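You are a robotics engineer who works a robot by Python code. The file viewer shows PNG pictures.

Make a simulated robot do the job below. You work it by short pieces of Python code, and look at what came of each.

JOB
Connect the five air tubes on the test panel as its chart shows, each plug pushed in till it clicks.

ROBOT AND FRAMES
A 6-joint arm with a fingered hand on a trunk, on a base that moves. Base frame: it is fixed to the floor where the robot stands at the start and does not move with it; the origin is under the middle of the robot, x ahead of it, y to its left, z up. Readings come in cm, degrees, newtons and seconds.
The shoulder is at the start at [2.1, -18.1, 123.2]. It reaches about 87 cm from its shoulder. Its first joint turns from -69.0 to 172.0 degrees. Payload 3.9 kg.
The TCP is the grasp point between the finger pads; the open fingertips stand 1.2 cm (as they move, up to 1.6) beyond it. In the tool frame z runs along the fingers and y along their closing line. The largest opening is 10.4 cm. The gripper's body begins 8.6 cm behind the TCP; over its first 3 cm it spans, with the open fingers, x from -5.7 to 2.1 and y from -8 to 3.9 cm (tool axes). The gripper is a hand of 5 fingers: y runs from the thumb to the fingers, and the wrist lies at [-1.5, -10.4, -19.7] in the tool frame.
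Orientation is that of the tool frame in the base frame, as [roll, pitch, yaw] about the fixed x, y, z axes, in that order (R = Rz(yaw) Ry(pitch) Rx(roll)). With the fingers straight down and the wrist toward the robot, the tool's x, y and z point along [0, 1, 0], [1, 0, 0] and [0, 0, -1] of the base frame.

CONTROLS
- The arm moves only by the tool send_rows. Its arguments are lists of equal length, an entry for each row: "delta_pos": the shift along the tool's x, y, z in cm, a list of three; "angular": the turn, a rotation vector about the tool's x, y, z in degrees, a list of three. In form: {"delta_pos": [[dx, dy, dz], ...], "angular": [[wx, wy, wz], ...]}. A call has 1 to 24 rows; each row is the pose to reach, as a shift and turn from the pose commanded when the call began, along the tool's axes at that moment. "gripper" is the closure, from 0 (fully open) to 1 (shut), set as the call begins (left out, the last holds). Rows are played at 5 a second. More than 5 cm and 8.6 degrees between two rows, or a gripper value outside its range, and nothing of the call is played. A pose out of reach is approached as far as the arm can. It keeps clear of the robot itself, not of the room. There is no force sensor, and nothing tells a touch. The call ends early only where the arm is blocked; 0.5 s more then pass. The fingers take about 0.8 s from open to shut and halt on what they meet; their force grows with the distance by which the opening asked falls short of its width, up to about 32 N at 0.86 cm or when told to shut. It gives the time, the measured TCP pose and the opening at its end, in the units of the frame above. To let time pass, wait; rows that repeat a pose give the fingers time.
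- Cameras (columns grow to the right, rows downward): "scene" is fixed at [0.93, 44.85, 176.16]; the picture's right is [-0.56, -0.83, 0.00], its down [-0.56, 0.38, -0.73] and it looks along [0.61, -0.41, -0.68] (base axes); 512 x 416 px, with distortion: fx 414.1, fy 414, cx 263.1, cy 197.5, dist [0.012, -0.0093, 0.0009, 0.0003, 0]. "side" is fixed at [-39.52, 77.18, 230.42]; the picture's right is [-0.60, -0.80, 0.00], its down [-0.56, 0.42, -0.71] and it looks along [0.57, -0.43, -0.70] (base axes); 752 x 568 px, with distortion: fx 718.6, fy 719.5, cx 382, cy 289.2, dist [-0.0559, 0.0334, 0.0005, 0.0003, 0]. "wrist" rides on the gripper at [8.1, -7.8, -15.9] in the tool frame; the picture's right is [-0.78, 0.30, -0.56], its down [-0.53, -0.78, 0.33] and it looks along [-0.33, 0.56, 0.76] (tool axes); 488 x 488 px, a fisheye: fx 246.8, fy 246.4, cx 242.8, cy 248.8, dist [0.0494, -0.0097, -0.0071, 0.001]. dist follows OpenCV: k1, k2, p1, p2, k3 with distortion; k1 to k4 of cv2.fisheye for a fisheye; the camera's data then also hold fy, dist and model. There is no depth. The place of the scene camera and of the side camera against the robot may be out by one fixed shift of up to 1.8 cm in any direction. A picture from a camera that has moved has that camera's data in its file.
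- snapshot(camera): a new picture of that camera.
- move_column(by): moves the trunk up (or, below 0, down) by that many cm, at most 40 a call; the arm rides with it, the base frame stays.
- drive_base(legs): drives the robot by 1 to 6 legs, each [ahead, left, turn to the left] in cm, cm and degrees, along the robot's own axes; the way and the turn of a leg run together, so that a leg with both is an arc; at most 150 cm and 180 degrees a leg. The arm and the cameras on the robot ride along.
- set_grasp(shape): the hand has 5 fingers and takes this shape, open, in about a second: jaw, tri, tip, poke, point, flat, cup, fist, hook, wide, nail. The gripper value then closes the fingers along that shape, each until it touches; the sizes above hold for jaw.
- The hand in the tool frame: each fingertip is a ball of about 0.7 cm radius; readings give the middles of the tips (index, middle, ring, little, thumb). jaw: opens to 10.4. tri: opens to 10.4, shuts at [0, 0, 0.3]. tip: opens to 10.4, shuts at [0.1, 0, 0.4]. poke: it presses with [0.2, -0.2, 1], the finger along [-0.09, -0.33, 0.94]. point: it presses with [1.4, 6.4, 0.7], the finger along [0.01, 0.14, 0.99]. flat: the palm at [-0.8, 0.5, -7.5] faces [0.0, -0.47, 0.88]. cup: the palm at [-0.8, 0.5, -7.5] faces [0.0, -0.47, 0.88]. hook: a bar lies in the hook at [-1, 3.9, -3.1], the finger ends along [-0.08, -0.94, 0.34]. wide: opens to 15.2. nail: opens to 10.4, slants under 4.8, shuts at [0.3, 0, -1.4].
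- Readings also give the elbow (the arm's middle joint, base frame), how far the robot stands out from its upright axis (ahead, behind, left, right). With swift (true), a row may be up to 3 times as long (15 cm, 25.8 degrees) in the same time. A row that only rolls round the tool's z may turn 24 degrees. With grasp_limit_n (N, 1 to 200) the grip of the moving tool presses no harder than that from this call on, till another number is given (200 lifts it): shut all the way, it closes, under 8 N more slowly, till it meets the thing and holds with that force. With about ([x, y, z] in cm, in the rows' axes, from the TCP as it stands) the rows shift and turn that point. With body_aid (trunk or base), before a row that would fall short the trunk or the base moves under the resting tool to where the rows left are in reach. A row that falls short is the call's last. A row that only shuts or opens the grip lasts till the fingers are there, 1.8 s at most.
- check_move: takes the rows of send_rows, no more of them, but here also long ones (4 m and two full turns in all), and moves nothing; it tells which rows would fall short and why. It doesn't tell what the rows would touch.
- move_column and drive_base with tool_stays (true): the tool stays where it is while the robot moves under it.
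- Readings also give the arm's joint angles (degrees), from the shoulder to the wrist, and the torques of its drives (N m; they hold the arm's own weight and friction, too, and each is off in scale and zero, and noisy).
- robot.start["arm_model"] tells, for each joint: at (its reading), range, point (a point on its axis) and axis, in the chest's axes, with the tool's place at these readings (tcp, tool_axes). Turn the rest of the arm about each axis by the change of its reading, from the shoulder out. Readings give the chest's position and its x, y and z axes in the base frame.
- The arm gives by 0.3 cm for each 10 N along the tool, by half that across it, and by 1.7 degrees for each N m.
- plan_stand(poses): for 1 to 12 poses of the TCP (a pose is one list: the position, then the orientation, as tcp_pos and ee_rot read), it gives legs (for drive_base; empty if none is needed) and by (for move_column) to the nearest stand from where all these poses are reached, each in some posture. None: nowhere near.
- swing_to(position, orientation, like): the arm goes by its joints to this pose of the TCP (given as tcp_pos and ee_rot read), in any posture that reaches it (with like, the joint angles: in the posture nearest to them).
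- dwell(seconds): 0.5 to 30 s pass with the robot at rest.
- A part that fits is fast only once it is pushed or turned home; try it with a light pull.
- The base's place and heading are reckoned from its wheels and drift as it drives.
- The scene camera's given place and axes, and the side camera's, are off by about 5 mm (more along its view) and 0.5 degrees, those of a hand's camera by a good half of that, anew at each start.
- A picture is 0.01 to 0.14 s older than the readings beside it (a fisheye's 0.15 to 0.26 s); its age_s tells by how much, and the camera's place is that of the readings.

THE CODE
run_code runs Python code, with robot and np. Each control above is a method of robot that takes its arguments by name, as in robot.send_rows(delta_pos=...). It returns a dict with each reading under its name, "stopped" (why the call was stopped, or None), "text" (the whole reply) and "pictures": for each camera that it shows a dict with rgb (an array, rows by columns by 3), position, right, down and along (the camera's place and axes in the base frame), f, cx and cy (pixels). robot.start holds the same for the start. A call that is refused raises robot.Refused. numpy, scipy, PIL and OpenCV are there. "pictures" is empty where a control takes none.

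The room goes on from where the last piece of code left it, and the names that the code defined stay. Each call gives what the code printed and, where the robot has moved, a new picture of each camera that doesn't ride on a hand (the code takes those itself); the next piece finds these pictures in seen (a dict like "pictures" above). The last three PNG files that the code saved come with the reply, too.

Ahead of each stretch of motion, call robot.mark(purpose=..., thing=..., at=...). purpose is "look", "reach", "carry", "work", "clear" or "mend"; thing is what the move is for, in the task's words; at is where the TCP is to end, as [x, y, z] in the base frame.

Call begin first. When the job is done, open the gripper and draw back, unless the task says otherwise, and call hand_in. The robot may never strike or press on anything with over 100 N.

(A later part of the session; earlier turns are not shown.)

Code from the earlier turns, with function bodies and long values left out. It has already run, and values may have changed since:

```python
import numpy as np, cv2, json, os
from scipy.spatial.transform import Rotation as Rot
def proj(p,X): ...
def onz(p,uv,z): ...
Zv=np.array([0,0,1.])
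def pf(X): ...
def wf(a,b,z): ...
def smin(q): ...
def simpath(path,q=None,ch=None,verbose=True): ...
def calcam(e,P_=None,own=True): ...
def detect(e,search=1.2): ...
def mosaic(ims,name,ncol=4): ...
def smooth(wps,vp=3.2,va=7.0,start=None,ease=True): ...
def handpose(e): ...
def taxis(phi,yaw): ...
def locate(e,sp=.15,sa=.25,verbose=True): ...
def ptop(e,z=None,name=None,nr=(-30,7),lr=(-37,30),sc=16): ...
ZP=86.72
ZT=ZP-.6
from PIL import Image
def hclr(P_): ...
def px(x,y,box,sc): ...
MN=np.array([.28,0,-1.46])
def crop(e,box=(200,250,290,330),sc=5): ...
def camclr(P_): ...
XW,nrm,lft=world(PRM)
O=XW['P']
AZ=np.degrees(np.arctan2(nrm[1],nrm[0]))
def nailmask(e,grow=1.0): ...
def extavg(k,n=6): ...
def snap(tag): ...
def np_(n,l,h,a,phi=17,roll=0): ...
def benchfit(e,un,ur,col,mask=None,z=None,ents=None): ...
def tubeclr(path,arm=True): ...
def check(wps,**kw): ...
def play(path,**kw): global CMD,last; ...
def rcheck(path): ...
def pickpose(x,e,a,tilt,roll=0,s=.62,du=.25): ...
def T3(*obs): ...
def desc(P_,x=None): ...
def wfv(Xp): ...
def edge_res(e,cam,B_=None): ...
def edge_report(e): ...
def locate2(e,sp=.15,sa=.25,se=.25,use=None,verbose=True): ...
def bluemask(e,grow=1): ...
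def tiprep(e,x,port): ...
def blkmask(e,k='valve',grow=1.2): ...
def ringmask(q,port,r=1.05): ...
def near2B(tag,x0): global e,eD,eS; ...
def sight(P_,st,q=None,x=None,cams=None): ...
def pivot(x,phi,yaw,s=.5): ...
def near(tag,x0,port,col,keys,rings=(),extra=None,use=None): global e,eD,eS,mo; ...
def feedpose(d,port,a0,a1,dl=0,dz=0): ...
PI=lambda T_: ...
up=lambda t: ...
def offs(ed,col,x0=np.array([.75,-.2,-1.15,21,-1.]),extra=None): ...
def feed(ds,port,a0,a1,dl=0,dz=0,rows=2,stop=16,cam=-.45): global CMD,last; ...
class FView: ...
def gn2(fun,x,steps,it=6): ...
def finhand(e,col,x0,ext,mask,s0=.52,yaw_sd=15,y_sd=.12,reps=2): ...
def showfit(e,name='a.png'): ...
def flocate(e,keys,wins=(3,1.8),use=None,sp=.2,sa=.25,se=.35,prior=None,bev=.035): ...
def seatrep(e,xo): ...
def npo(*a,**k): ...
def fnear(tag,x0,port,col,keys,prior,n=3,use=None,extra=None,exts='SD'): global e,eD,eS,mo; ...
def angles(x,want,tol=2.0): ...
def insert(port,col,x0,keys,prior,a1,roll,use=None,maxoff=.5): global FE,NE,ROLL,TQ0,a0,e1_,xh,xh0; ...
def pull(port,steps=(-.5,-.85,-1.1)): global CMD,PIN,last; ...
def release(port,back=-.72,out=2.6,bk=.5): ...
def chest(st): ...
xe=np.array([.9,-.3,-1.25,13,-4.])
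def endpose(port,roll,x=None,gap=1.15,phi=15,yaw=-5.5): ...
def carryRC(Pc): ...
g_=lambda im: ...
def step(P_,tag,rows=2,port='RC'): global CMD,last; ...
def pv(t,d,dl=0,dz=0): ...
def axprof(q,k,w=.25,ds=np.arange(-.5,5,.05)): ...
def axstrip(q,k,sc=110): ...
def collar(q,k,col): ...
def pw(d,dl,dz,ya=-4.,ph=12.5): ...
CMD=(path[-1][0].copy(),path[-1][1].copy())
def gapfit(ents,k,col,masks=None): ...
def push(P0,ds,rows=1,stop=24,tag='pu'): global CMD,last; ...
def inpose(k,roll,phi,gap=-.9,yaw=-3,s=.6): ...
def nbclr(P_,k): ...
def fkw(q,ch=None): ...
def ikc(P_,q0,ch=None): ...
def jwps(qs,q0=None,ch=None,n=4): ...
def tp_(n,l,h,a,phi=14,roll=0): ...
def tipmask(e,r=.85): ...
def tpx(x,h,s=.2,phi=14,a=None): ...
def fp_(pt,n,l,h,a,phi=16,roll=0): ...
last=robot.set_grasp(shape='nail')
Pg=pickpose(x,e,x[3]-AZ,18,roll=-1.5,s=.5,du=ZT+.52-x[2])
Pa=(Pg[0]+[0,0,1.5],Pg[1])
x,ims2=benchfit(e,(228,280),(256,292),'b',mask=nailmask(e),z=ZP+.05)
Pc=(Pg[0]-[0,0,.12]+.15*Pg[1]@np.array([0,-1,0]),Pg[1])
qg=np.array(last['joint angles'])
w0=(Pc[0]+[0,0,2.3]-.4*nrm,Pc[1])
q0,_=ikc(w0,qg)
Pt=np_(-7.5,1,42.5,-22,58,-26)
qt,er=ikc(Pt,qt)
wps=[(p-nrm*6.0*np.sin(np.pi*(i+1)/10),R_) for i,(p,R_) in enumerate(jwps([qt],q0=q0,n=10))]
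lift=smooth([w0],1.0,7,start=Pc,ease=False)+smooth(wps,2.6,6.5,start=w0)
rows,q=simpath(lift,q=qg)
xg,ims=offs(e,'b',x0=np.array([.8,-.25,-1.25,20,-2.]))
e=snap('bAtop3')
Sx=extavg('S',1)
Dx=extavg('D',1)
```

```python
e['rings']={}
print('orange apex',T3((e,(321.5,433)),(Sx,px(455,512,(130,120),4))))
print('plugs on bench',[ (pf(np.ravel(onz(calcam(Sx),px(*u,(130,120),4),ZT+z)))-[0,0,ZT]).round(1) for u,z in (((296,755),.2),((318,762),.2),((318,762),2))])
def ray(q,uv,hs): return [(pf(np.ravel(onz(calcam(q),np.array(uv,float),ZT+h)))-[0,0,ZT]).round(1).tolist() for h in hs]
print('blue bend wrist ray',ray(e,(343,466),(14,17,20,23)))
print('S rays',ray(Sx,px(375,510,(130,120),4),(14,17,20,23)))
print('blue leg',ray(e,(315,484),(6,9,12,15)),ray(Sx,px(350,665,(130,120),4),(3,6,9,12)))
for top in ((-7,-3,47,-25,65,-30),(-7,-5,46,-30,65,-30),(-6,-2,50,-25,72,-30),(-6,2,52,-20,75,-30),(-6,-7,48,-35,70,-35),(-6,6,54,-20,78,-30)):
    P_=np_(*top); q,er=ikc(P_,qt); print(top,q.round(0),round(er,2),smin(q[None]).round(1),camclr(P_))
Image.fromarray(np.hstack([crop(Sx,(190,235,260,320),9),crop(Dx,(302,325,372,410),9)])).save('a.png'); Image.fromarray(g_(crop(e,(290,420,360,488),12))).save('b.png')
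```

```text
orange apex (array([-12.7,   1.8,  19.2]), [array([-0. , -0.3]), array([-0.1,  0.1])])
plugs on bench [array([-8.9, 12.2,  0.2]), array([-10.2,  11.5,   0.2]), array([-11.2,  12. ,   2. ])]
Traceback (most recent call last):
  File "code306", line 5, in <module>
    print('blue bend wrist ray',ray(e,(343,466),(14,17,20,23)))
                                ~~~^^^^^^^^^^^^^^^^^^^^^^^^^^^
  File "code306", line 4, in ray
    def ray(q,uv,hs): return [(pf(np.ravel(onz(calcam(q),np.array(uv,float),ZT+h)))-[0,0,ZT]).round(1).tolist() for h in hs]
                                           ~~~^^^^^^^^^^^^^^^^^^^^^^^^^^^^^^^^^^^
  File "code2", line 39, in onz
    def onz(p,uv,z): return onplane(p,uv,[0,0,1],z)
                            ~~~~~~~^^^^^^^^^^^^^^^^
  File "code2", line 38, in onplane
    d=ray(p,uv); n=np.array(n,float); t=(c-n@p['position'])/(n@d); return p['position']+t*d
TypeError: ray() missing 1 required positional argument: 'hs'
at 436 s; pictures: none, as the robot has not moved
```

```python
import linecache,re
def finddef(name):
    out=[]
    for k in list(linecache.cache):
        if k.startswith('code'):
            L=linecache.getlines(k)
            for i,l in enumerate(L):
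                if l.startswith(f'def {name}('):
                    j=i+1
                    while j<len(L) and L[j].startswith(' '): j+=1
                    out.append((int(k[4:]),''.join(L[i:j])))
    return sorted(out)
ds=finddef('ray'); print([(k,s[:300]) for k,s in ds])
exec([s for k,s in ds if 'hs' not in s.split('\n')[0]][-1],globals())
def rayh(q,uv,hs): return [(pf(np.ravel(onz(calcam(q),np.array(uv,float),ZT+h)))-[0,0,ZT]).round(1).tolist() for h in hs]
print('blue bend wrist ray',rayh(e,(343,466),(14,17,20,23)))
print('S rays',rayh(Sx,px(375,510,(130,120),4),(14,17,20,23)))
print('blue leg',rayh(e,(315,484),(6,9,12,15)),rayh(Sx,px(350,665,(130,120),4),(3,6,9,12)))
for top in ((-7,-3,47,-25,65,-30),(-7,-5,46,-30,65,-30),(-6,-2,50,-25,72,-30),(-6,2,52,-20,75,-30),(-6,-7,48,-35,70,-35),(-6,6,54,-20,78,-30)):
    P_=np_(*top); q,er=ikc(P_,qt); print(top,q.round(0),round(er,2),smin(q[None]).round(1),camclr(P_))
Image.fromarray(np.hstack([crop(Sx,(190,235,260,320),9),crop(Dx,(302,325,372,410),9)])).save('a.png'); Image.fromarray(g_(crop(e,(290,420,360,488),12))).save('b.png')
# names I reused today that might have hidden older helpers
for nm in ('step','push','pv','pw','collar','endpose','inpose','fkw','ikc','tp_','fp_','tpx','g_','gapfit','lift','pre','dv','best','res','out','poses','ex','S','D','T1','A0','A1','A2','A3','TH','IX','MT','XS','PL','G0','G1'): 
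    d_=finddef(nm)
    if any(k<255 for k,s in d_): print('older def of',nm,[k for k,s in d_])
```

```text
[(2, "def ray(p,uv):\n    u,v=uv\n    if p['model']=='fisheye':\n        x=(u-p['cx'])/p['f']; y=(v-p['cy'])/p['fy']; d=np.hypot(x,y); k=p['dist']; th=d\n        for _ in range(30):\n            f=th*(1+k[0]*th**2+k[1]*th**4+k[2]*th**6+k[3]*th**8)-d\n            df=1+3*k[0]*th**2+5*k[1]*th**4+7*k[2]*th**6+9*k[3"), (306, 'def ray(q,uv,hs): return [(pf(np.ravel(onz(calcam(q),np.array(uv,float),ZT+h)))-[0,0,ZT]).round(1).tolist() for h in hs]\n')]
blue bend wrist ray [[-15.4, 5.5, 14.0], [-15.0, 6.4, 17.0], [-14.5, 7.2, 20.0], [-14.1, 8.1, 23.0]]
S rays [[-5.9, 2.8, 14.0], [-8.1, 4.2, 17.0], [-10.3, 5.5, 20.0], [-12.4, 6.8, 23.0]]
blue leg [[-11.7, 5.7, 6.0], [-11.6, 6.4, 9.0], [-11.4, 7.1, 12.0], [-11.3, 7.8, 15.0]] [[-7.3, 6.7, 3.0], [-9.2, 7.7, 6.0], [-11.0, 8.8, 9.0], [-12.9, 9.8, 12.0]]
(-7, -3, 47, -25, 65, -30) [  22.   52.    0.   98.  -41. -101.  115.] 0.0 [5.5] ('panel', np.float64(13.23))
(-7, -5, 46, -30, 65, -30) [  22.   52.    0.   93.  -43. -102.  117.] 0.0 [5.9] ('panel', np.float64(11.78))
(-6, -2, 50, -25, 72, -30) [ 24.  52.   0.  98. -44. -96. 116.] 0.0 [5.8] ('panel', np.float64(13.85))
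(-6, 2, 52, -20, 75, -30) [ 27.  47.   0. 102. -47. -92. 112.] 0.0 [6.4] ('panel', np.float64(15.95))
(-6, -7, 48, -35, 70, -35) [ 24.  53.   0.  87. -48. -97. 118.] 0.0 [6.2] ('panel', np.float64(10.18))
(-6, 6, 54, -20, 78, -30) [ 33.  38.   0. 102. -56. -87. 107.] 0.0 [8.4] ('panel', np.float64(16.59))
older def of fkw [19, 43, 287]
older def of res [4]
at 436 s; pictures: a.png, b.png
```

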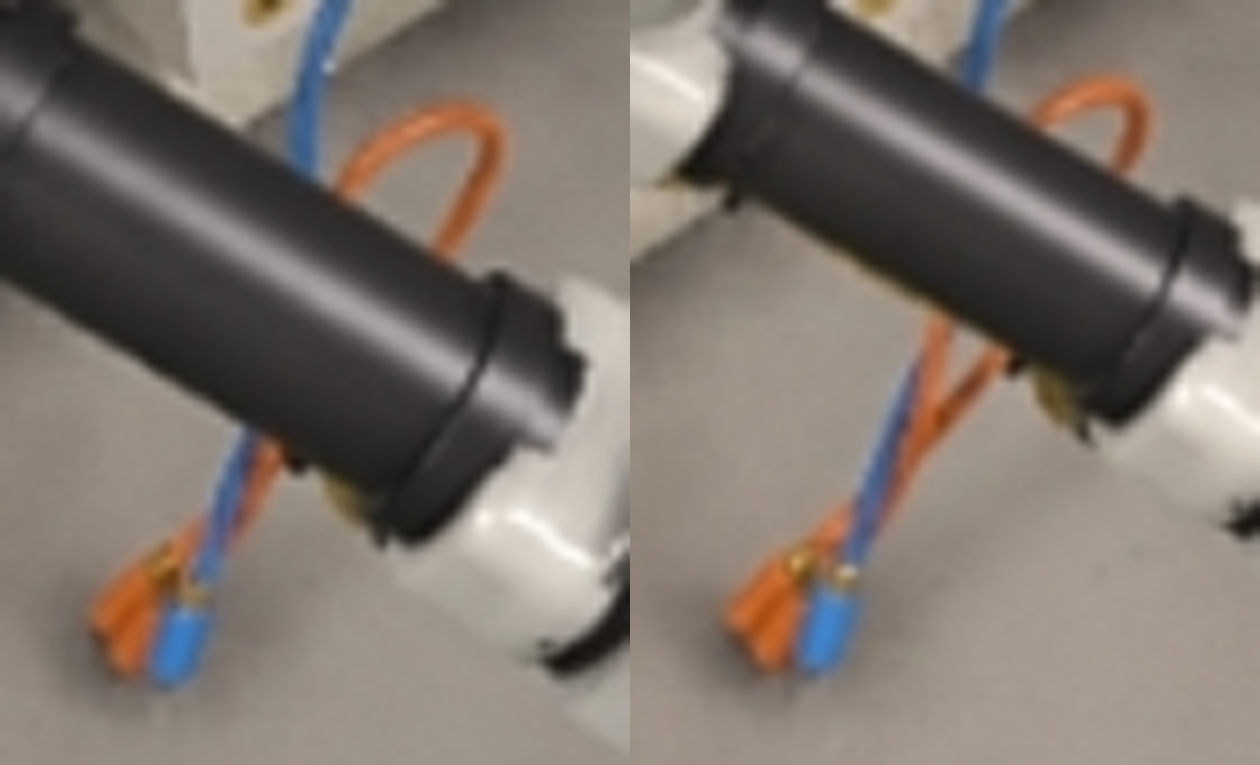

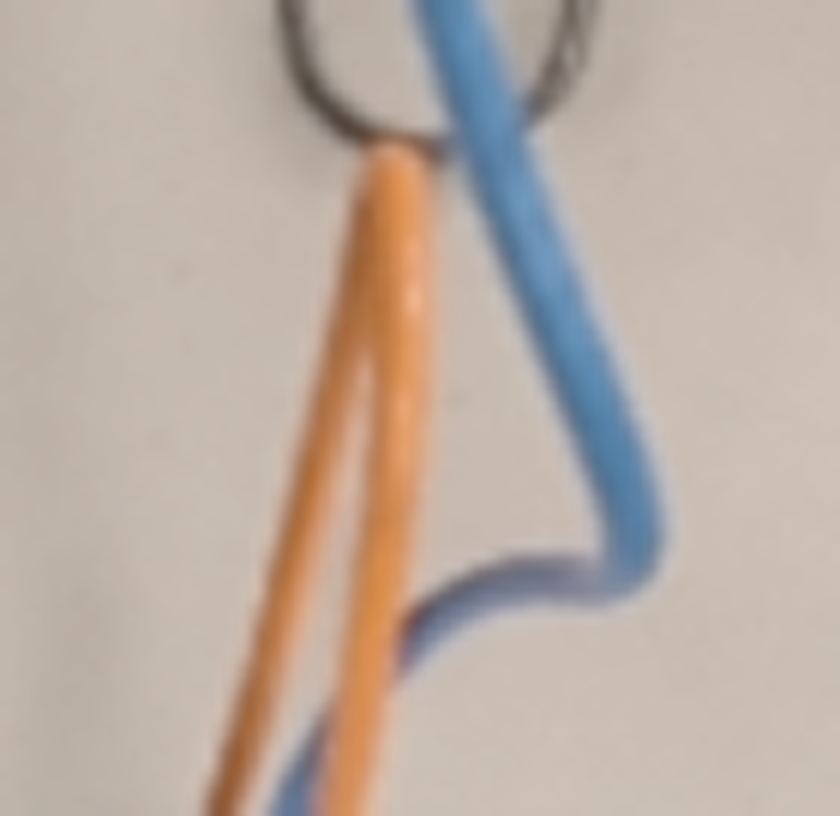

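```python
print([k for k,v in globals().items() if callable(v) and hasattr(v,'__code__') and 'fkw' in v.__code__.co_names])
Pt2=np_(-6,1,53.5,-22,77,-30); path=check([Pt2],vp=2.0,va=5,hold=4); rows,q=simpath(path,verbose=False); assert rows[:,9].min()>3 and rows[:,11].min()>3
play(path)
e=snap('bAtop4'); Sx=extavg('S',1); Dx=extavg('D',1)
Image.fromarray(g_(cv2.resize(e['rgb'],None,fx=2,fy=2,interpolation=cv2.INTER_CUBIC))).save('a.png')
Image.fromarray(crop(Sx,(130,120,390,380),4)).save('b.png'); Image.fromarray(crop(Dx,(230,220,490,480),4)).save('c.png')
```

```text
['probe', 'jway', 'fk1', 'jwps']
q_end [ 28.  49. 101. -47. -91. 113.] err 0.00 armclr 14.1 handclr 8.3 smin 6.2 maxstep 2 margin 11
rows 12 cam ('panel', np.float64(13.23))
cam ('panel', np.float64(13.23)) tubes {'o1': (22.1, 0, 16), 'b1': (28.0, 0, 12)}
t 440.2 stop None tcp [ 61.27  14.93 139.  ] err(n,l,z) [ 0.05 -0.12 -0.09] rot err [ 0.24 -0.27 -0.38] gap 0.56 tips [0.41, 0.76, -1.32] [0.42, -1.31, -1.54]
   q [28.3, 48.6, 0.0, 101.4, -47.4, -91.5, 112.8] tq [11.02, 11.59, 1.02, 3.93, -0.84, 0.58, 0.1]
at 440 s; pictures: scene, side, a.png, b.png, c.png
```

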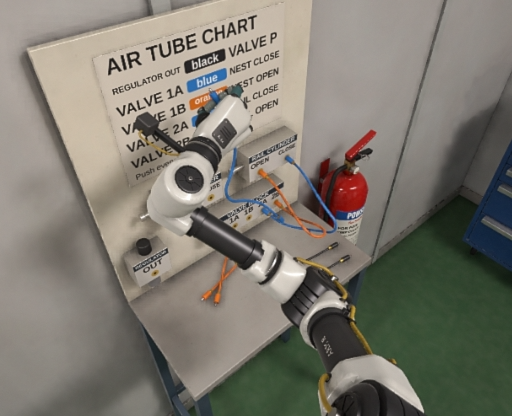

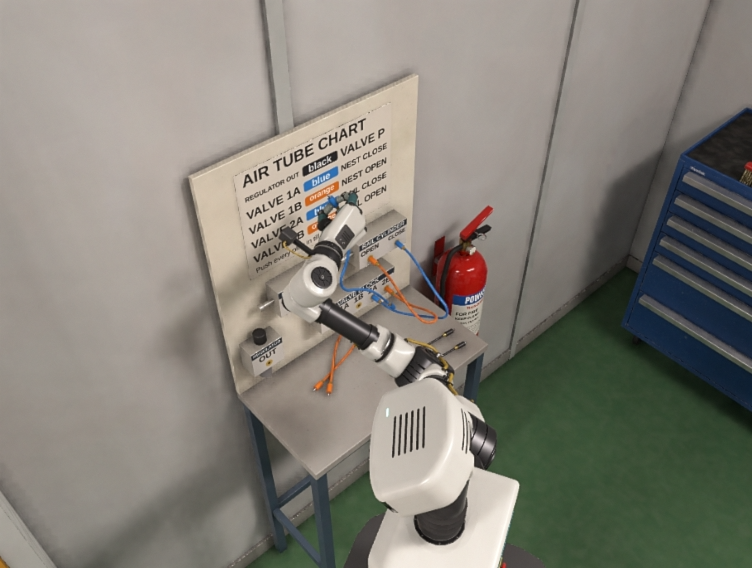

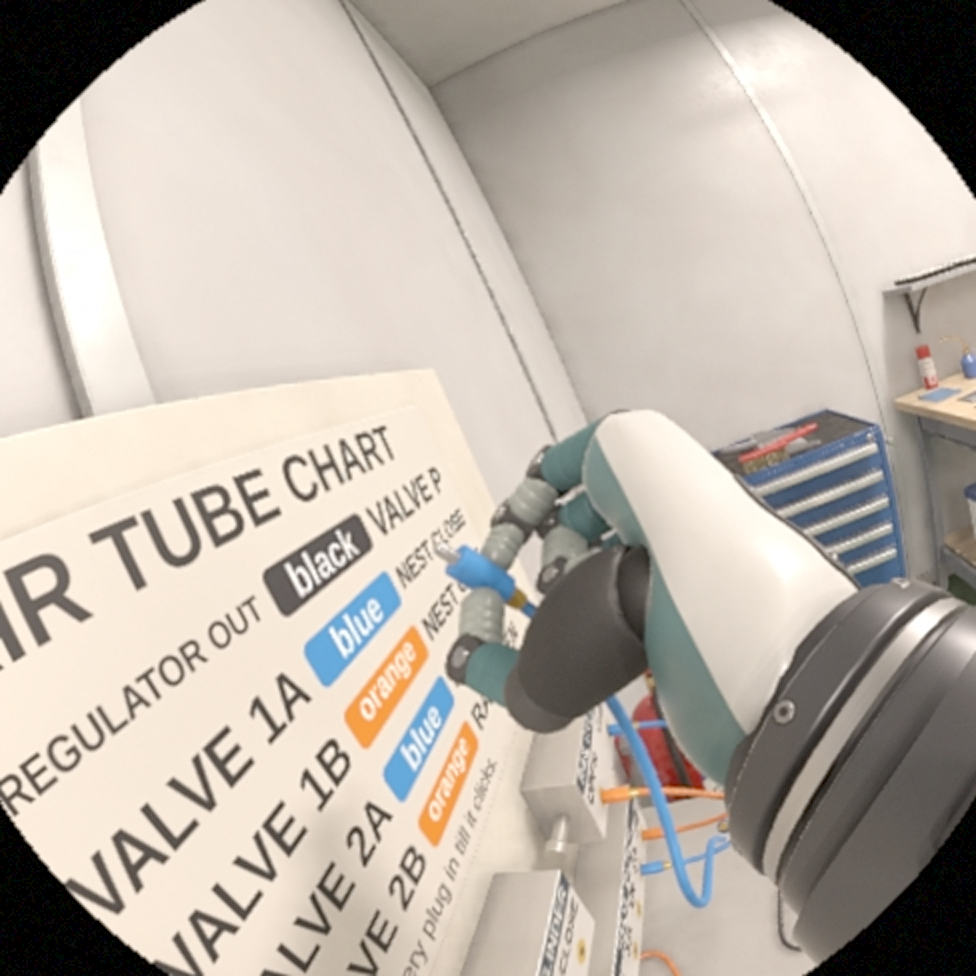

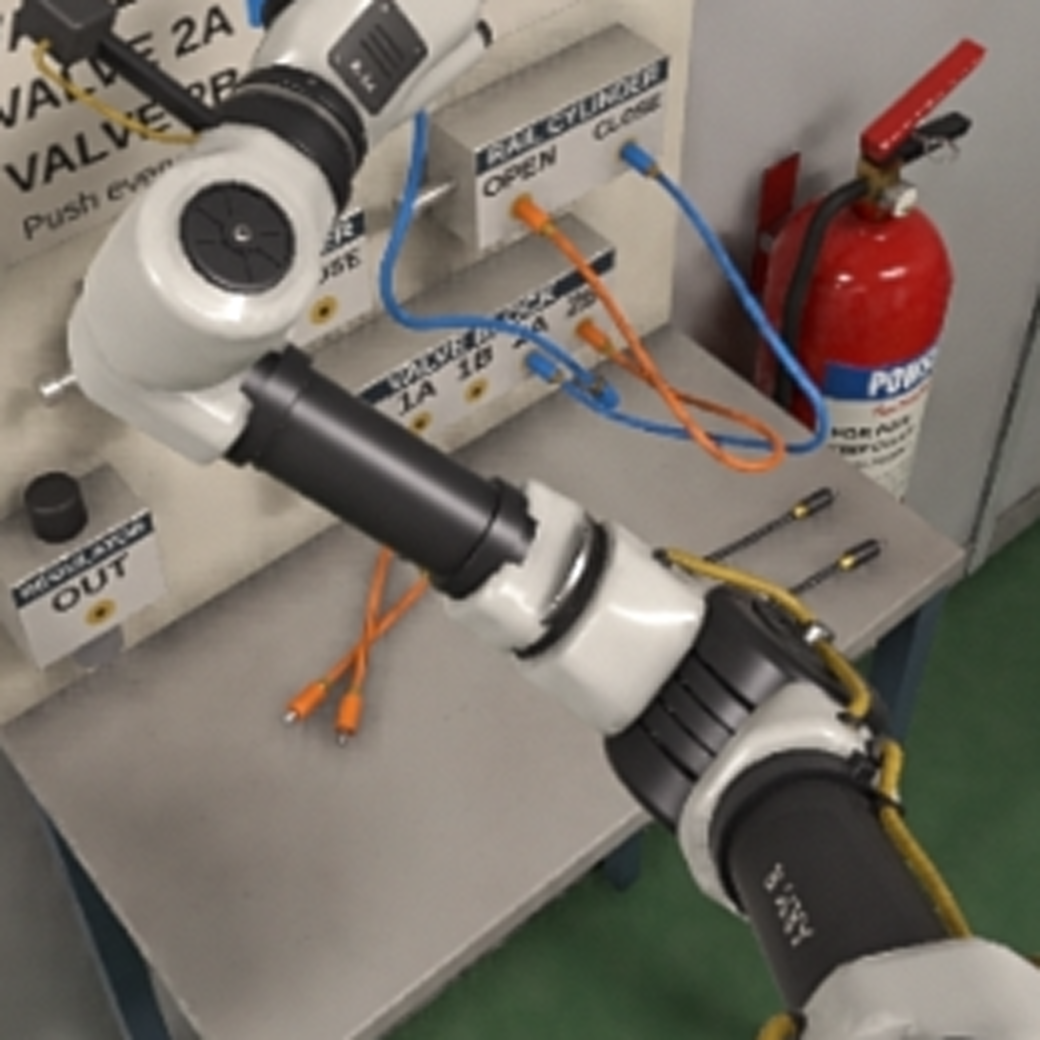

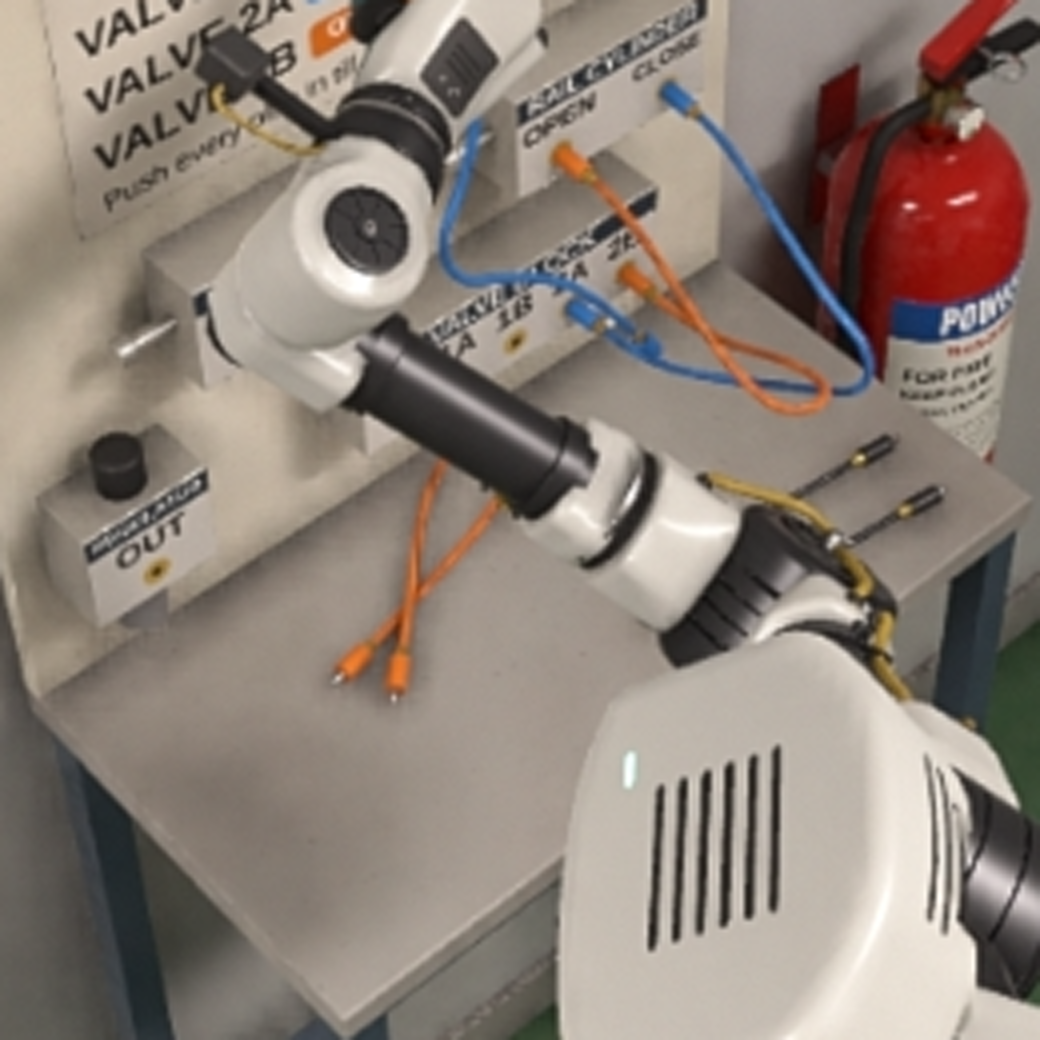

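```python
exec([s for k,s in finddef('fkw')][-1],globals())
e=snap('bAtop5'); Sx=extavg('S',1); e['rings']={}
Image.fromarray(np.hstack([crop(Sx,(205,135,295,235),7),g_(crop(e,(290,340,390,465),5.6))])).save('a.png')
ptop(Sx,name='b.png',nr=(-26,5),lr=(-14,27),sc=24,z=ZT+.6)
hp_,hR=handpose(e); print(pf(hp_+hR@MN)-[0,0,ZT],[(pf(O+hR[:,i])-pf(O)).round(2) for i in range(3)])
```

```text
[-5.76  0.69 53.4 ] [array([0.39, 0.36, 0.85]), array([-0.33, -0.8 ,  0.5 ]), array([ 0.86, -0.47, -0.19])]
at 442 s; pictures: a.png, b.png
```

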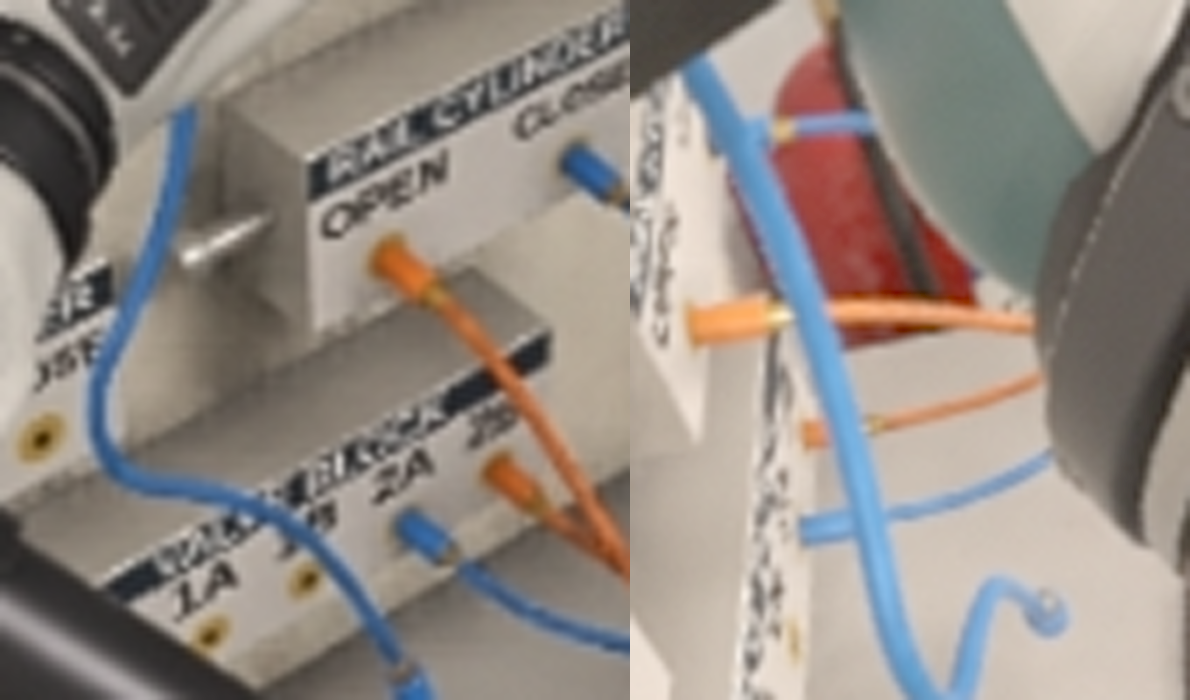

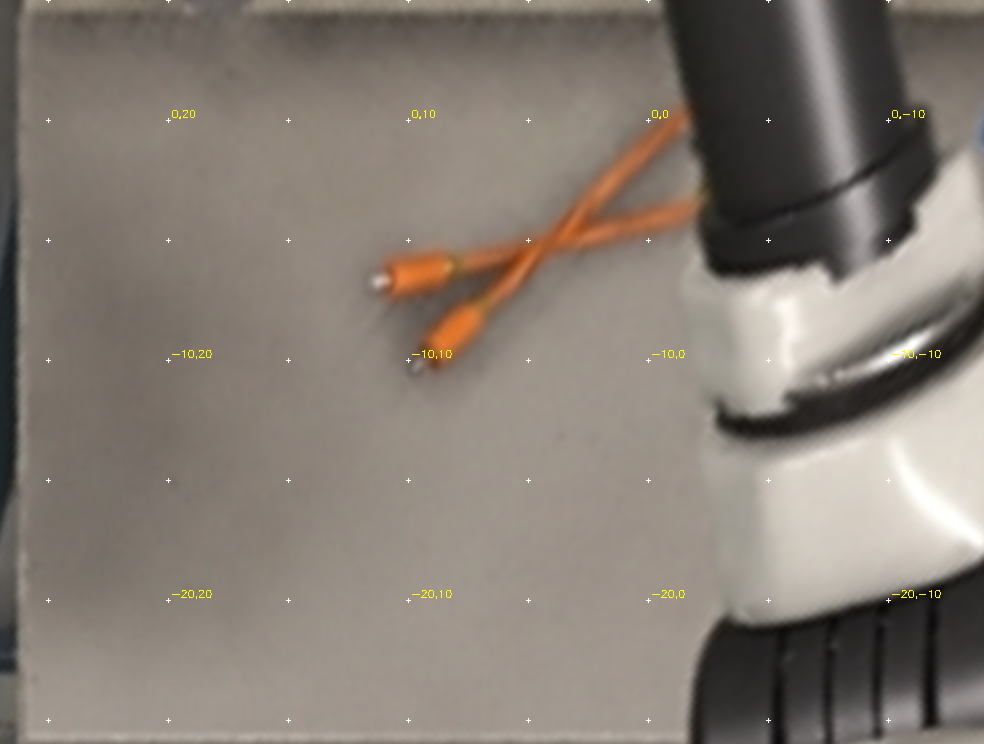

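```python
print('ferrule',T3((Sx,px(402,672,(205,135),7)),(e,px(415,605,(290,340),5.6))),'bend',T3((Sx,px(112,460,(205,135),7)),(e,px(315,712,(290,340),5.6))))
class Rod:
    # quasi-static springy hairpin in panel coordinates (n,l,h); joint 0 at the held plug's collar
    def __init__(s,k=300.,mp=12.,turn=205.,side=-1,L=42.5,N=20,mu=.6,kt=.7,wid=3.4):
        s.N=N; s.ls=np.r_[np.full(N,L/N),1.97]; s.k=k/(L/N)*np.array([kt,1,1]); s.mu=mu; sj=np.arange(N+1)*L/N-L/2
        w=np.exp(-np.abs(sj/wid)**2.5); s.th0=np.zeros((N+1,3)); s.th0[:,2]=side*np.radians(turn)*w/w.sum()
        s.w=np.r_[np.full(N-1,L/N),L/N/2,mp,0]; s.r=np.r_[np.full(N-1,.26),.4,.63,.2]; s.th=s.th0.copy(); s.prev=None; s.fn=np.zeros(N+2); s.kk=np.ones((N+1,1))*s.k; s.kk[[0,N]]*=2
    def fk(s,th,p,R):
        Q=Rot.from_rotvec(th).as_matrix(); X=[]; Fr=[]; J=[]
        for i in range(s.N+1): J.append(p); Fr.append(R); R=R@Q[i]; p=p+R[:,0]*s.ls[i]; X.append(p)
        X.append(p+R[:,0]*2.1); return np.array(X),np.array(J),np.array(Fr),R
    def ground(s,X): return (X[:,0]>-25.4)&(X[:,1]<26)&(X[:,1]>-32.4)&(X[:,2]>-2)
    def E(s,th,p,R):
        X=s.fk(th,p,R)[0]; pen=np.clip(s.r-X[:,2],0,None)*s.ground(X); pw_=np.clip(X[:,0]-4.3,0,None); E=.5*(s.kk*(th-s.th0)**2).sum()+s.w@X[:,2]+.5*200*((pen**2).sum()+(pw_**2).sum())
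        if s.prev is not None: E+=s.mu*s.fn@np.sqrt(((X-s.prev)[:,:2]**2).sum(1)+.01**2)
        return E
    def solve(s,p,R,it=25):
        th=s.th; n=s.N+1; lam=1e-2
        for _ in range(it):
            X,J,Fr,_R=s.fk(th,p,R); a=np.linalg.norm(th,axis=1)[:,None,None]+1e-9; K=np.zeros((n,3,3)); K[:,0,1]=-th[:,2];K[:,0,2]=th[:,1];K[:,1,2]=-th[:,0];K-=K.transpose(0,2,1)
            A=Fr@(np.eye(3)+(1-np.cos(a))/a**2*K+(a-np.sin(a))/a**3*K@K); d=X[:,None]-J[None]; Jc=np.cross(A.transpose(0,2,1)[None],d[:,:,None,:]); Jc*=(np.arange(n)[None]<=np.arange(n+1)[:,None])[:,:,None,None]; Jc=Jc.reshape(n+1,3*n,3)
            gr=s.ground(X); pen=np.clip(s.r-X[:,2],0,None)*gr; pw_=np.clip(X[:,0]-4.3,0,None); f=np.zeros((n+1,3)); h=np.zeros((n+1,3)); f[:,2]=s.w-200*pen; h[:,2]=200*((s.r-X[:,2]>-.01)&gr); f[:,0]+=200*pw_; h[:,0]+=200*(pw_>0)
            if s.prev is not None: u=(X-s.prev)[:,:2]; c=s.mu*s.fn/np.sqrt((u**2).sum(1)+.01**2); f[:,:2]+=c[:,None]*u; h[:,:2]+=c[:,None]
            g=(s.kk*(th-s.th0)).ravel()+np.einsum('pjc,pc->j',Jc,f); M=Jc.transpose(1,0,2).reshape(3*n,-1); H=np.diag(s.kk.ravel())+(M*(h.ravel()+.15*np.repeat(s.w,3)))@M.T; E0=s.E(th,p,R); dx=-np.linalg.solve(H,g).reshape(n,3); t=min(1,.3/np.abs(dx).max())
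            while t>1e-3 and s.E(th+t*dx,p,R)>E0: t/=2
            th=th+t*dx
            if np.abs(Jc.transpose(0,2,1)@(t*dx).ravel()).max()<2e-3: break
        s.th=th; s.X=s.fk(th,p,R)[0]; s.Rend=s.fk(th,p,R)[3]; return s.X
    def move(s,p,R,it=25):
        for rep in range(2): X=s.solve(p,R,it); s.fn=.5*s.fn+.5*200*np.clip(s.r-X[:,2],0,None)*s.ground(X)
        s.prev=X.copy(); return X
PB=np.c_[nrm,lft,Zv]
def rodbase(P_,x):
    # collar of the held plug; rod x runs away from the plug, rod z is 'up' of the plug as it lay
    a=P_[1]@taxis(*x[3:5]); y=P_[1][:,1]-a*(a@P_[1][:,1]); y/=np.linalg.norm(y); R=np.c_[-a,y,np.cross(-a,y)]
    return pf(P_[0]+P_[1]@x[:3]-1.97*a)-[0,0,ZT],np.c_[nrm,lft,Zv].T@R
x,ims=offs(e,'b',x0=np.array([.75,-.3,-1.5,-5,-6.])); xg=x; mosaic(list(ims) if isinstance(ims,list) else [ims],'b.png')
cS=np.array([px(*u,(205,135),7) for u in ((185,105),(170,200),(135,290),(100,380),(105,450),(140,482),(230,492),(300,530),(360,610),(402,672))]); cW=np.array([px(u[0]-630,u[1],(290,340),5.6) for u in ((695,65),(780,240),(840,400),(880,600),(920,690),(965,680),(985,600),(1005,588),(1045,605))])
def cerr(X,q,pts):
    Y=np.array([wf(*v) for v in X[:20]+[0,0,ZT]]); Y=np.vstack([Y[:-1]*(1-t)+Y[1:]*t for t in np.arange(0,1.01,.1)]); u=proj(calcam(q),Y); return np.r_[np.linalg.norm(pts[:,None]-u[None],axis=2).min(1),np.linalg.norm(pts[-1]-proj(calcam(q),wf(*(X[19]+[0,0,ZT])))[0])*2]
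b=rodbase((hp_,hR),xg)
for k in (150,250,400,600):
    for mp in (4,10,20):
        for side in (1,):
            rd=Rod(k=k,mp=mp,side=side); X=rd.solve(*b,it=150); print(k,mp,side,X[9].round(1),X[19].round(1),np.sqrt((cerr(X,Sx,cS)**2).mean()).round(1),np.sqrt((cerr(X,e,cW)**2).mean()).round(1))
```

```text
ferrule (array([-9.1, -6.9, 16. ]), [array([ 0.4, -0.4]), array([0.1, 0.8])]) bend (array([-8.4,  3.9, 32.1]), [array([-0.1,  0.1]), array([ 0. , -0.4])])
bAtop5 C [ 0.84 -0.18 -1.34] phi 4.8 yaw 9.4 s 0.44 off [-0.01  0.03  0.05] tip [ 2.9   0.17 -1.17] rms 1.84
bAtop5 C [ 0.84 -0.18 -1.35] phi 4.7 yaw 9.4 s 0.44 off [-0.01  0.02  0.04] tip [ 2.91  0.16 -1.18] rms 1.84
150 4 1 [-5.9  2.1 31.1] [-7.3 -0.5 10.3] 22.5 32.2
150 10 1 [-5.9  1.9 31. ] [-7.  -0.2 10.1] 23.7 33.9
150 20 1 [-6.   1.7 30.9] [-6.9  0.1  9.9] 24.7 35.2
250 4 1 [-5.7  2.8 31.3] [-7.9 -1.2 11. ] 19.8 28.5
250 10 1 [-5.8  2.5 31.2] [-7.5 -0.6 10.6] 21.8 31.2
250 20 1 [-5.9  2.2 31.1] [-7.2 -0.2 10.3] 23.3 33.3
400 4 1 [-5.6  3.5 31.6] [-8.6 -2.3 12. ] 15.9 23.0
400 10 1 [-5.7  3.2 31.5] [-8.  -1.3 11.4] 19.2 27.5
400 20 1 [-5.7  2.8 31.4] [-7.6 -0.6 10.9] 21.6 30.9
600 4 1 [-5.8  4.4 32. ] [-9.2 -3.9 13.3] 10.7 15.9
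600 10 1 [-5.7  4.  31.8] [-8.6 -2.2 12.4] 15.9 22.9
600 20 1 [-5.6  3.6 31.7] [-8.  -1.1 11.6] 19.5 27.9
at 442 s; pictures: b.png
```

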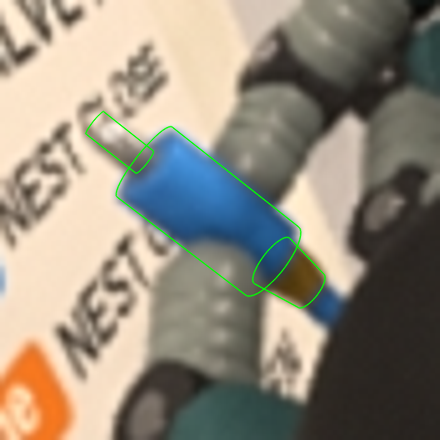

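```python
from scipy.optimize import least_squares
import time
def mk(v): return Rod(k=np.exp(v[0]),mp=np.exp(v[1]),side=1,wid=v[3],turn=v[4])
th_=[None]
def fun(v):
    rd=mk(v); 
    if th_[0] is not None: rd.th=th_[0].copy()
    X=rd.solve(b[0],b[1]@Rot.from_rotvec([np.radians(v[2]),0,0]).as_matrix(),it=80); th_[0]=rd.th
    return np.r_[cerr(X,Sx,cS),cerr(X,e,cW)*.6,(v[1]-np.log(7))/.5,v[2]/25,(v[3]-3.4)/.6,(v[4]-205)/8]
t0=time.time(); r_=least_squares(fun,[np.log(1200),np.log(6),0,3.4,205],diff_step=None,x_scale=[.3,.5,20,.6,10],jac=lambda v:np.array([(fun(v+d)-fun(v-d))/2/d.sum() for d in np.diag([.05,.08,3,.15,3])]).T,max_nfev=14)
VR=r_.x; print(np.exp(VR[:2]),VR[2:],r_.fun.round(1),time.time()-t0)
rd=mk(VR); X=rd.solve(b[0],b[1]@Rot.from_rotvec([np.radians(VR[2]),0,0]).as_matrix(),it=150); print(X[[4,9,14,19,20]].round(1))
```

```text
[1501.33    8.76] [  2.27   4.7  201.9 ] [ 2.6  2.8  2.6  3.8  5.8  6.6  6.3  4.1  0.9  1.7  3.3  0.7  0.9  1.8  2.3  3.9  4.4  2.9  2.3  2.3  4.7  0.4  0.1  2.2 -0.4] 8.846483707427979
[[-7.9  1.1 41.7]
 [-8.7  5.6 32.4]
 [-9.  -1.6 25. ]
 [-8.5 -6.7 15.7]
 [-8.4 -7.5 13.9]]
at 442 s; pictures: none, as the robot has not moved
```

```python
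xm=np.array([.84,-.25,-1.38,10,0.])
def rodsim(path,rd=None,x=None,sub=2,mu=.6,kf=1,roll0=0,start=None):
    x=xm if x is None else x; Rx=Rot.from_rotvec([np.radians(roll0),0,0]).as_matrix()
    if rd is None:
        rd=mk(VR+[np.log(kf),0,0,0,0]); rd.mu=mu; p,R_=rodbase(start or CMD,x); rd.solve(p,R_@Rx,it=150); rd.prev=rd.X.copy()
    tr=[]; P0=start or CMD
    for P_ in path:
        rv=Rot.from_matrix(P0[1].T@P_[1]).as_rotvec()
        for t in np.arange(1,sub+1)/sub:
            p,R_=rodbase((P0[0]+(P_[0]-P0[0])*t,P0[1]@Rot.from_rotvec(rv*t).as_matrix()),x); X=rd.move(p,R_@Rx,it=12)
        tr.append(np.vstack([p,X])); P0=P_
    return rd,np.array(tr)
def tailrep(tr):
    X=tr[-1]; d=X[22]-X[21]; td=[i for i,Y in enumerate(tr) if Y[-3:,2].min()<.7]
    return 'bend',X[10].round(1).tolist(),'tail',X[21].round(1).tolist(),'az %.0f el %.0f'%(np.degrees(np.arctan2(d[1],d[0])),np.degrees(np.arcsin(d[2]/2.1))),'touch',(tr[td[0]][21].round(0).tolist() if td else None),'min n %.0f max l %.0f'%(tr[:,:,0].min(),tr[:,:,1].max())
def drawtr(trs,name,others=(),sc=12):
    ims=[]
    for tr in trs:
        im=np.full((40*sc,56*sc//1,3),235,np.uint8); f=lambda X:np.c_[(34-X[:,1])*sc,(7-X[:,0])*sc].astype(np.int32)
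        cv2.rectangle(im,tuple(f(np.array([[4.55,26]]))[0].tolist()),tuple(f(np.array([[-25.4,-32]]))[0].tolist()),(0,0,0),1)
        for o in others: cv2.polylines(im,[f(np.array(o,float))],False,(255,120,0),2)
        for i,X in enumerate(tr):
            if i%3==0 or i==len(tr)-1: c=int(200*(1-i/len(tr))); cv2.polylines(im,[f(X)],False,(c,c,255),3 if i==len(tr)-1 else 1,cv2.LINE_AA)
        cv2.polylines(im,[f(tr[:,21])],False,(255,0,0),1); ims.append(im)
    mosaic(ims,name,ncol=2)
def jplan(Ps,vp=2.6,va=6.5,start=None,q0=None,ch=None,back=0):
    q=np.array(last['joint angles'] if q0 is None else q0,float); qs=[]; q_=q
    for P_ in Ps: q_,er=ikc(P_,q_,ch); assert er<.1,('ik',er); qs.append(q_)
    w=jwps(qs,q0=q,ch=ch,n=6); off=[(Ps[i][0]-w[6*i+5][0]) for i in range(len(Ps))]; w[-1]=Ps[-1]
    return smooth(w,vp,va,start=start)
ORG=[[(-6.6,11),(-5,4),(-3.5,-3),(-1,-7),(1,-3),(-5,4),(-10,9.3)]]
cands={'A':[np_(-6,22,38,5,60,0),np_(-5,23,18,20,35,0),np_(-4,23,.7,22,18)],
 'B':[np_(-6,22,40,15,62,20),np_(-5,22,26,20,40,50),np_(-4.5,22,10,20,25,35),np_(-4,23,.7,22,18)],
 'C':[np_(-6,24,40,20,65,10),np_(-7,25,24,45,45,20),np_(-13,24,8,70,25,10),np_(-16,23,.7,75,18)],
 'D':[np_(-6,26,40,25,65,15),np_(-6,27,26,35,45,35),np_(-7,25,10,45,25,25),np_(-8,23.5,.7,48,18)]}
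trs=[]
for k,Ps in cands.items():
    try:
        path=jplan(Ps); rows,q=simpath(path); rd,tr=rodsim(path); trs.append(tr); print(k,len(path),min(camclr(p)[1] for p in path),tailrep(tr))
    except AssertionError as ex: print(k,ex)
drawtr(trs,'a.png',ORG)
```

```text
q_end [ 22.  10.  65. -30. -74. 104.] err 0.00 armclr 10.3 handclr 0.4 smin 6.3 maxstep 4 margin 20
A 29 8.12 ('bend', [-25.1, 20.2, 0.2], 'tail', [-4.5, 11.5, 0.6], 'az -25 el 3', 'touch', [-5.0, 11.0, 2.0], 'min n -25 max l 28')
q_end [ 22.  10.  65. -30. -74. 104.] err 0.00 armclr 8.0 handclr 0.4 smin 4.8 maxstep 10 margin 9
B 33 2.63 ('bend', [-24.9, 20.7, 0.2], 'tail', [-3.0, 17.0, 0.6], 'az -8 el 3', 'touch', [-5.0, 16.0, 2.0], 'min n -25 max l 28')
q_end [-12.  24. 105.   3. -56.  60.] err 0.00 armclr 11.7 handclr 0.1 smin 5.5 maxstep 7 margin 19
C 31 14.71 ('bend', [-26.2, 4.3, 0.2], 'tail', [-7.7, 16.7, 0.6], 'az 32 el 3', 'touch', [-4.0, 16.0, 2.0], 'min n -27 max l 27')
q_end [  7.  14.  85. -17. -65.  80.] err 0.00 armclr 9.7 handclr 0.1 smin 5.9 maxstep 8 margin 17
D 32 9.01 ('bend', [-27.0, 15.2, 0.1], 'tail', [-5.5, 19.9, 0.6], 'az 15 el 3', 'touch', [-4.0, 19.0, 2.0], 'min n -27 max l 30')
at 442 s; pictures: a.png
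```

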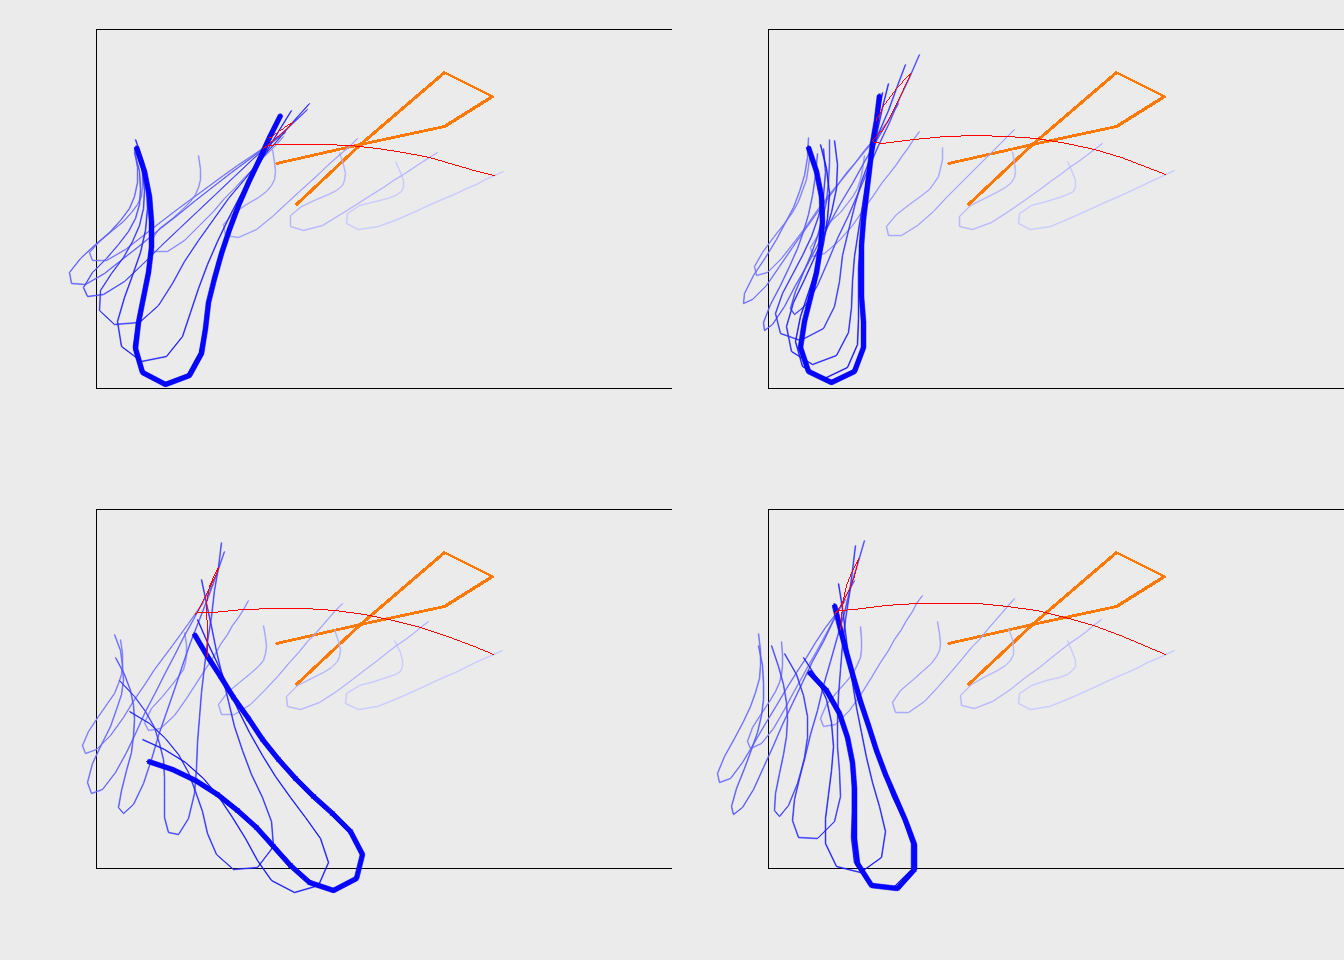

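```python
PsE=[np_(-6,24.5,40,22,65,12),np_(-6,25,25,35,45,28),np_(-8,24,9,48,25,15),np_(-9.5,23.2,1.6,52,18)]
path=jplan(PsE); rows,q=simpath(path); print(len(path),min(camclr(p)[1] for p in path)); rcheck(path); trs=[]
for kw in (dict(),dict(mu=.3),dict(mu=1.0),dict(kf=1.4,roll0=-15)):
    rd,tr=rodsim(path,**kw); trs.append(tr); print(kw,tailrep(tr))
drawtr(trs,'a.png',ORG)
```

```text
q_end [  4.  16.  91. -13. -66.  77.] err 0.00 armclr 10.8 handclr 1.0 smin 5.8 maxstep 7 margin 18
30 11.58
check: every row is in reach | fingertips at the last pose, as now bent (base frame): [[55.1, 37.1, 87.7], [52.7, 35.4, 91.6], [51.7, 34.0, 91.8], [50.8, 33.0, 91.9], [53.1, 38.1, 87.9]]
{} ('bend', [-27.1, 12.0, 0.0], 'tail', [-5.7, 17.9, 0.6], 'az 17 el 3', 'touch', [-4.0, 17.0, 2.0], 'min n -27 max l 28')
{'mu': 0.3} ('bend', [-22.7, 6.5, 0.2], 'tail', [-4.3, 18.9, 0.6], 'az 36 el 3', 'touch', [-4.0, 17.0, 2.0], 'min n -23 max l 27')
{'mu': 1.0} ('bend', [-28.7, 20.9, -0.2], 'tail', [-6.6, 18.8, 0.6], 'az -4 el 3', 'touch', [-4.0, 17.0, 2.0], 'min n -29 max l 29')
{'kf': 1.4, 'roll0': -15} ('bend', [-23.8, 7.9, 0.2], 'tail', [-6.9, 22.1, 0.6], 'az 44 el 3', 'touch', [-2.0, 24.0, 2.0], 'min n -25 max l 25')
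at 445 s; pictures: scene, side, a.png
```

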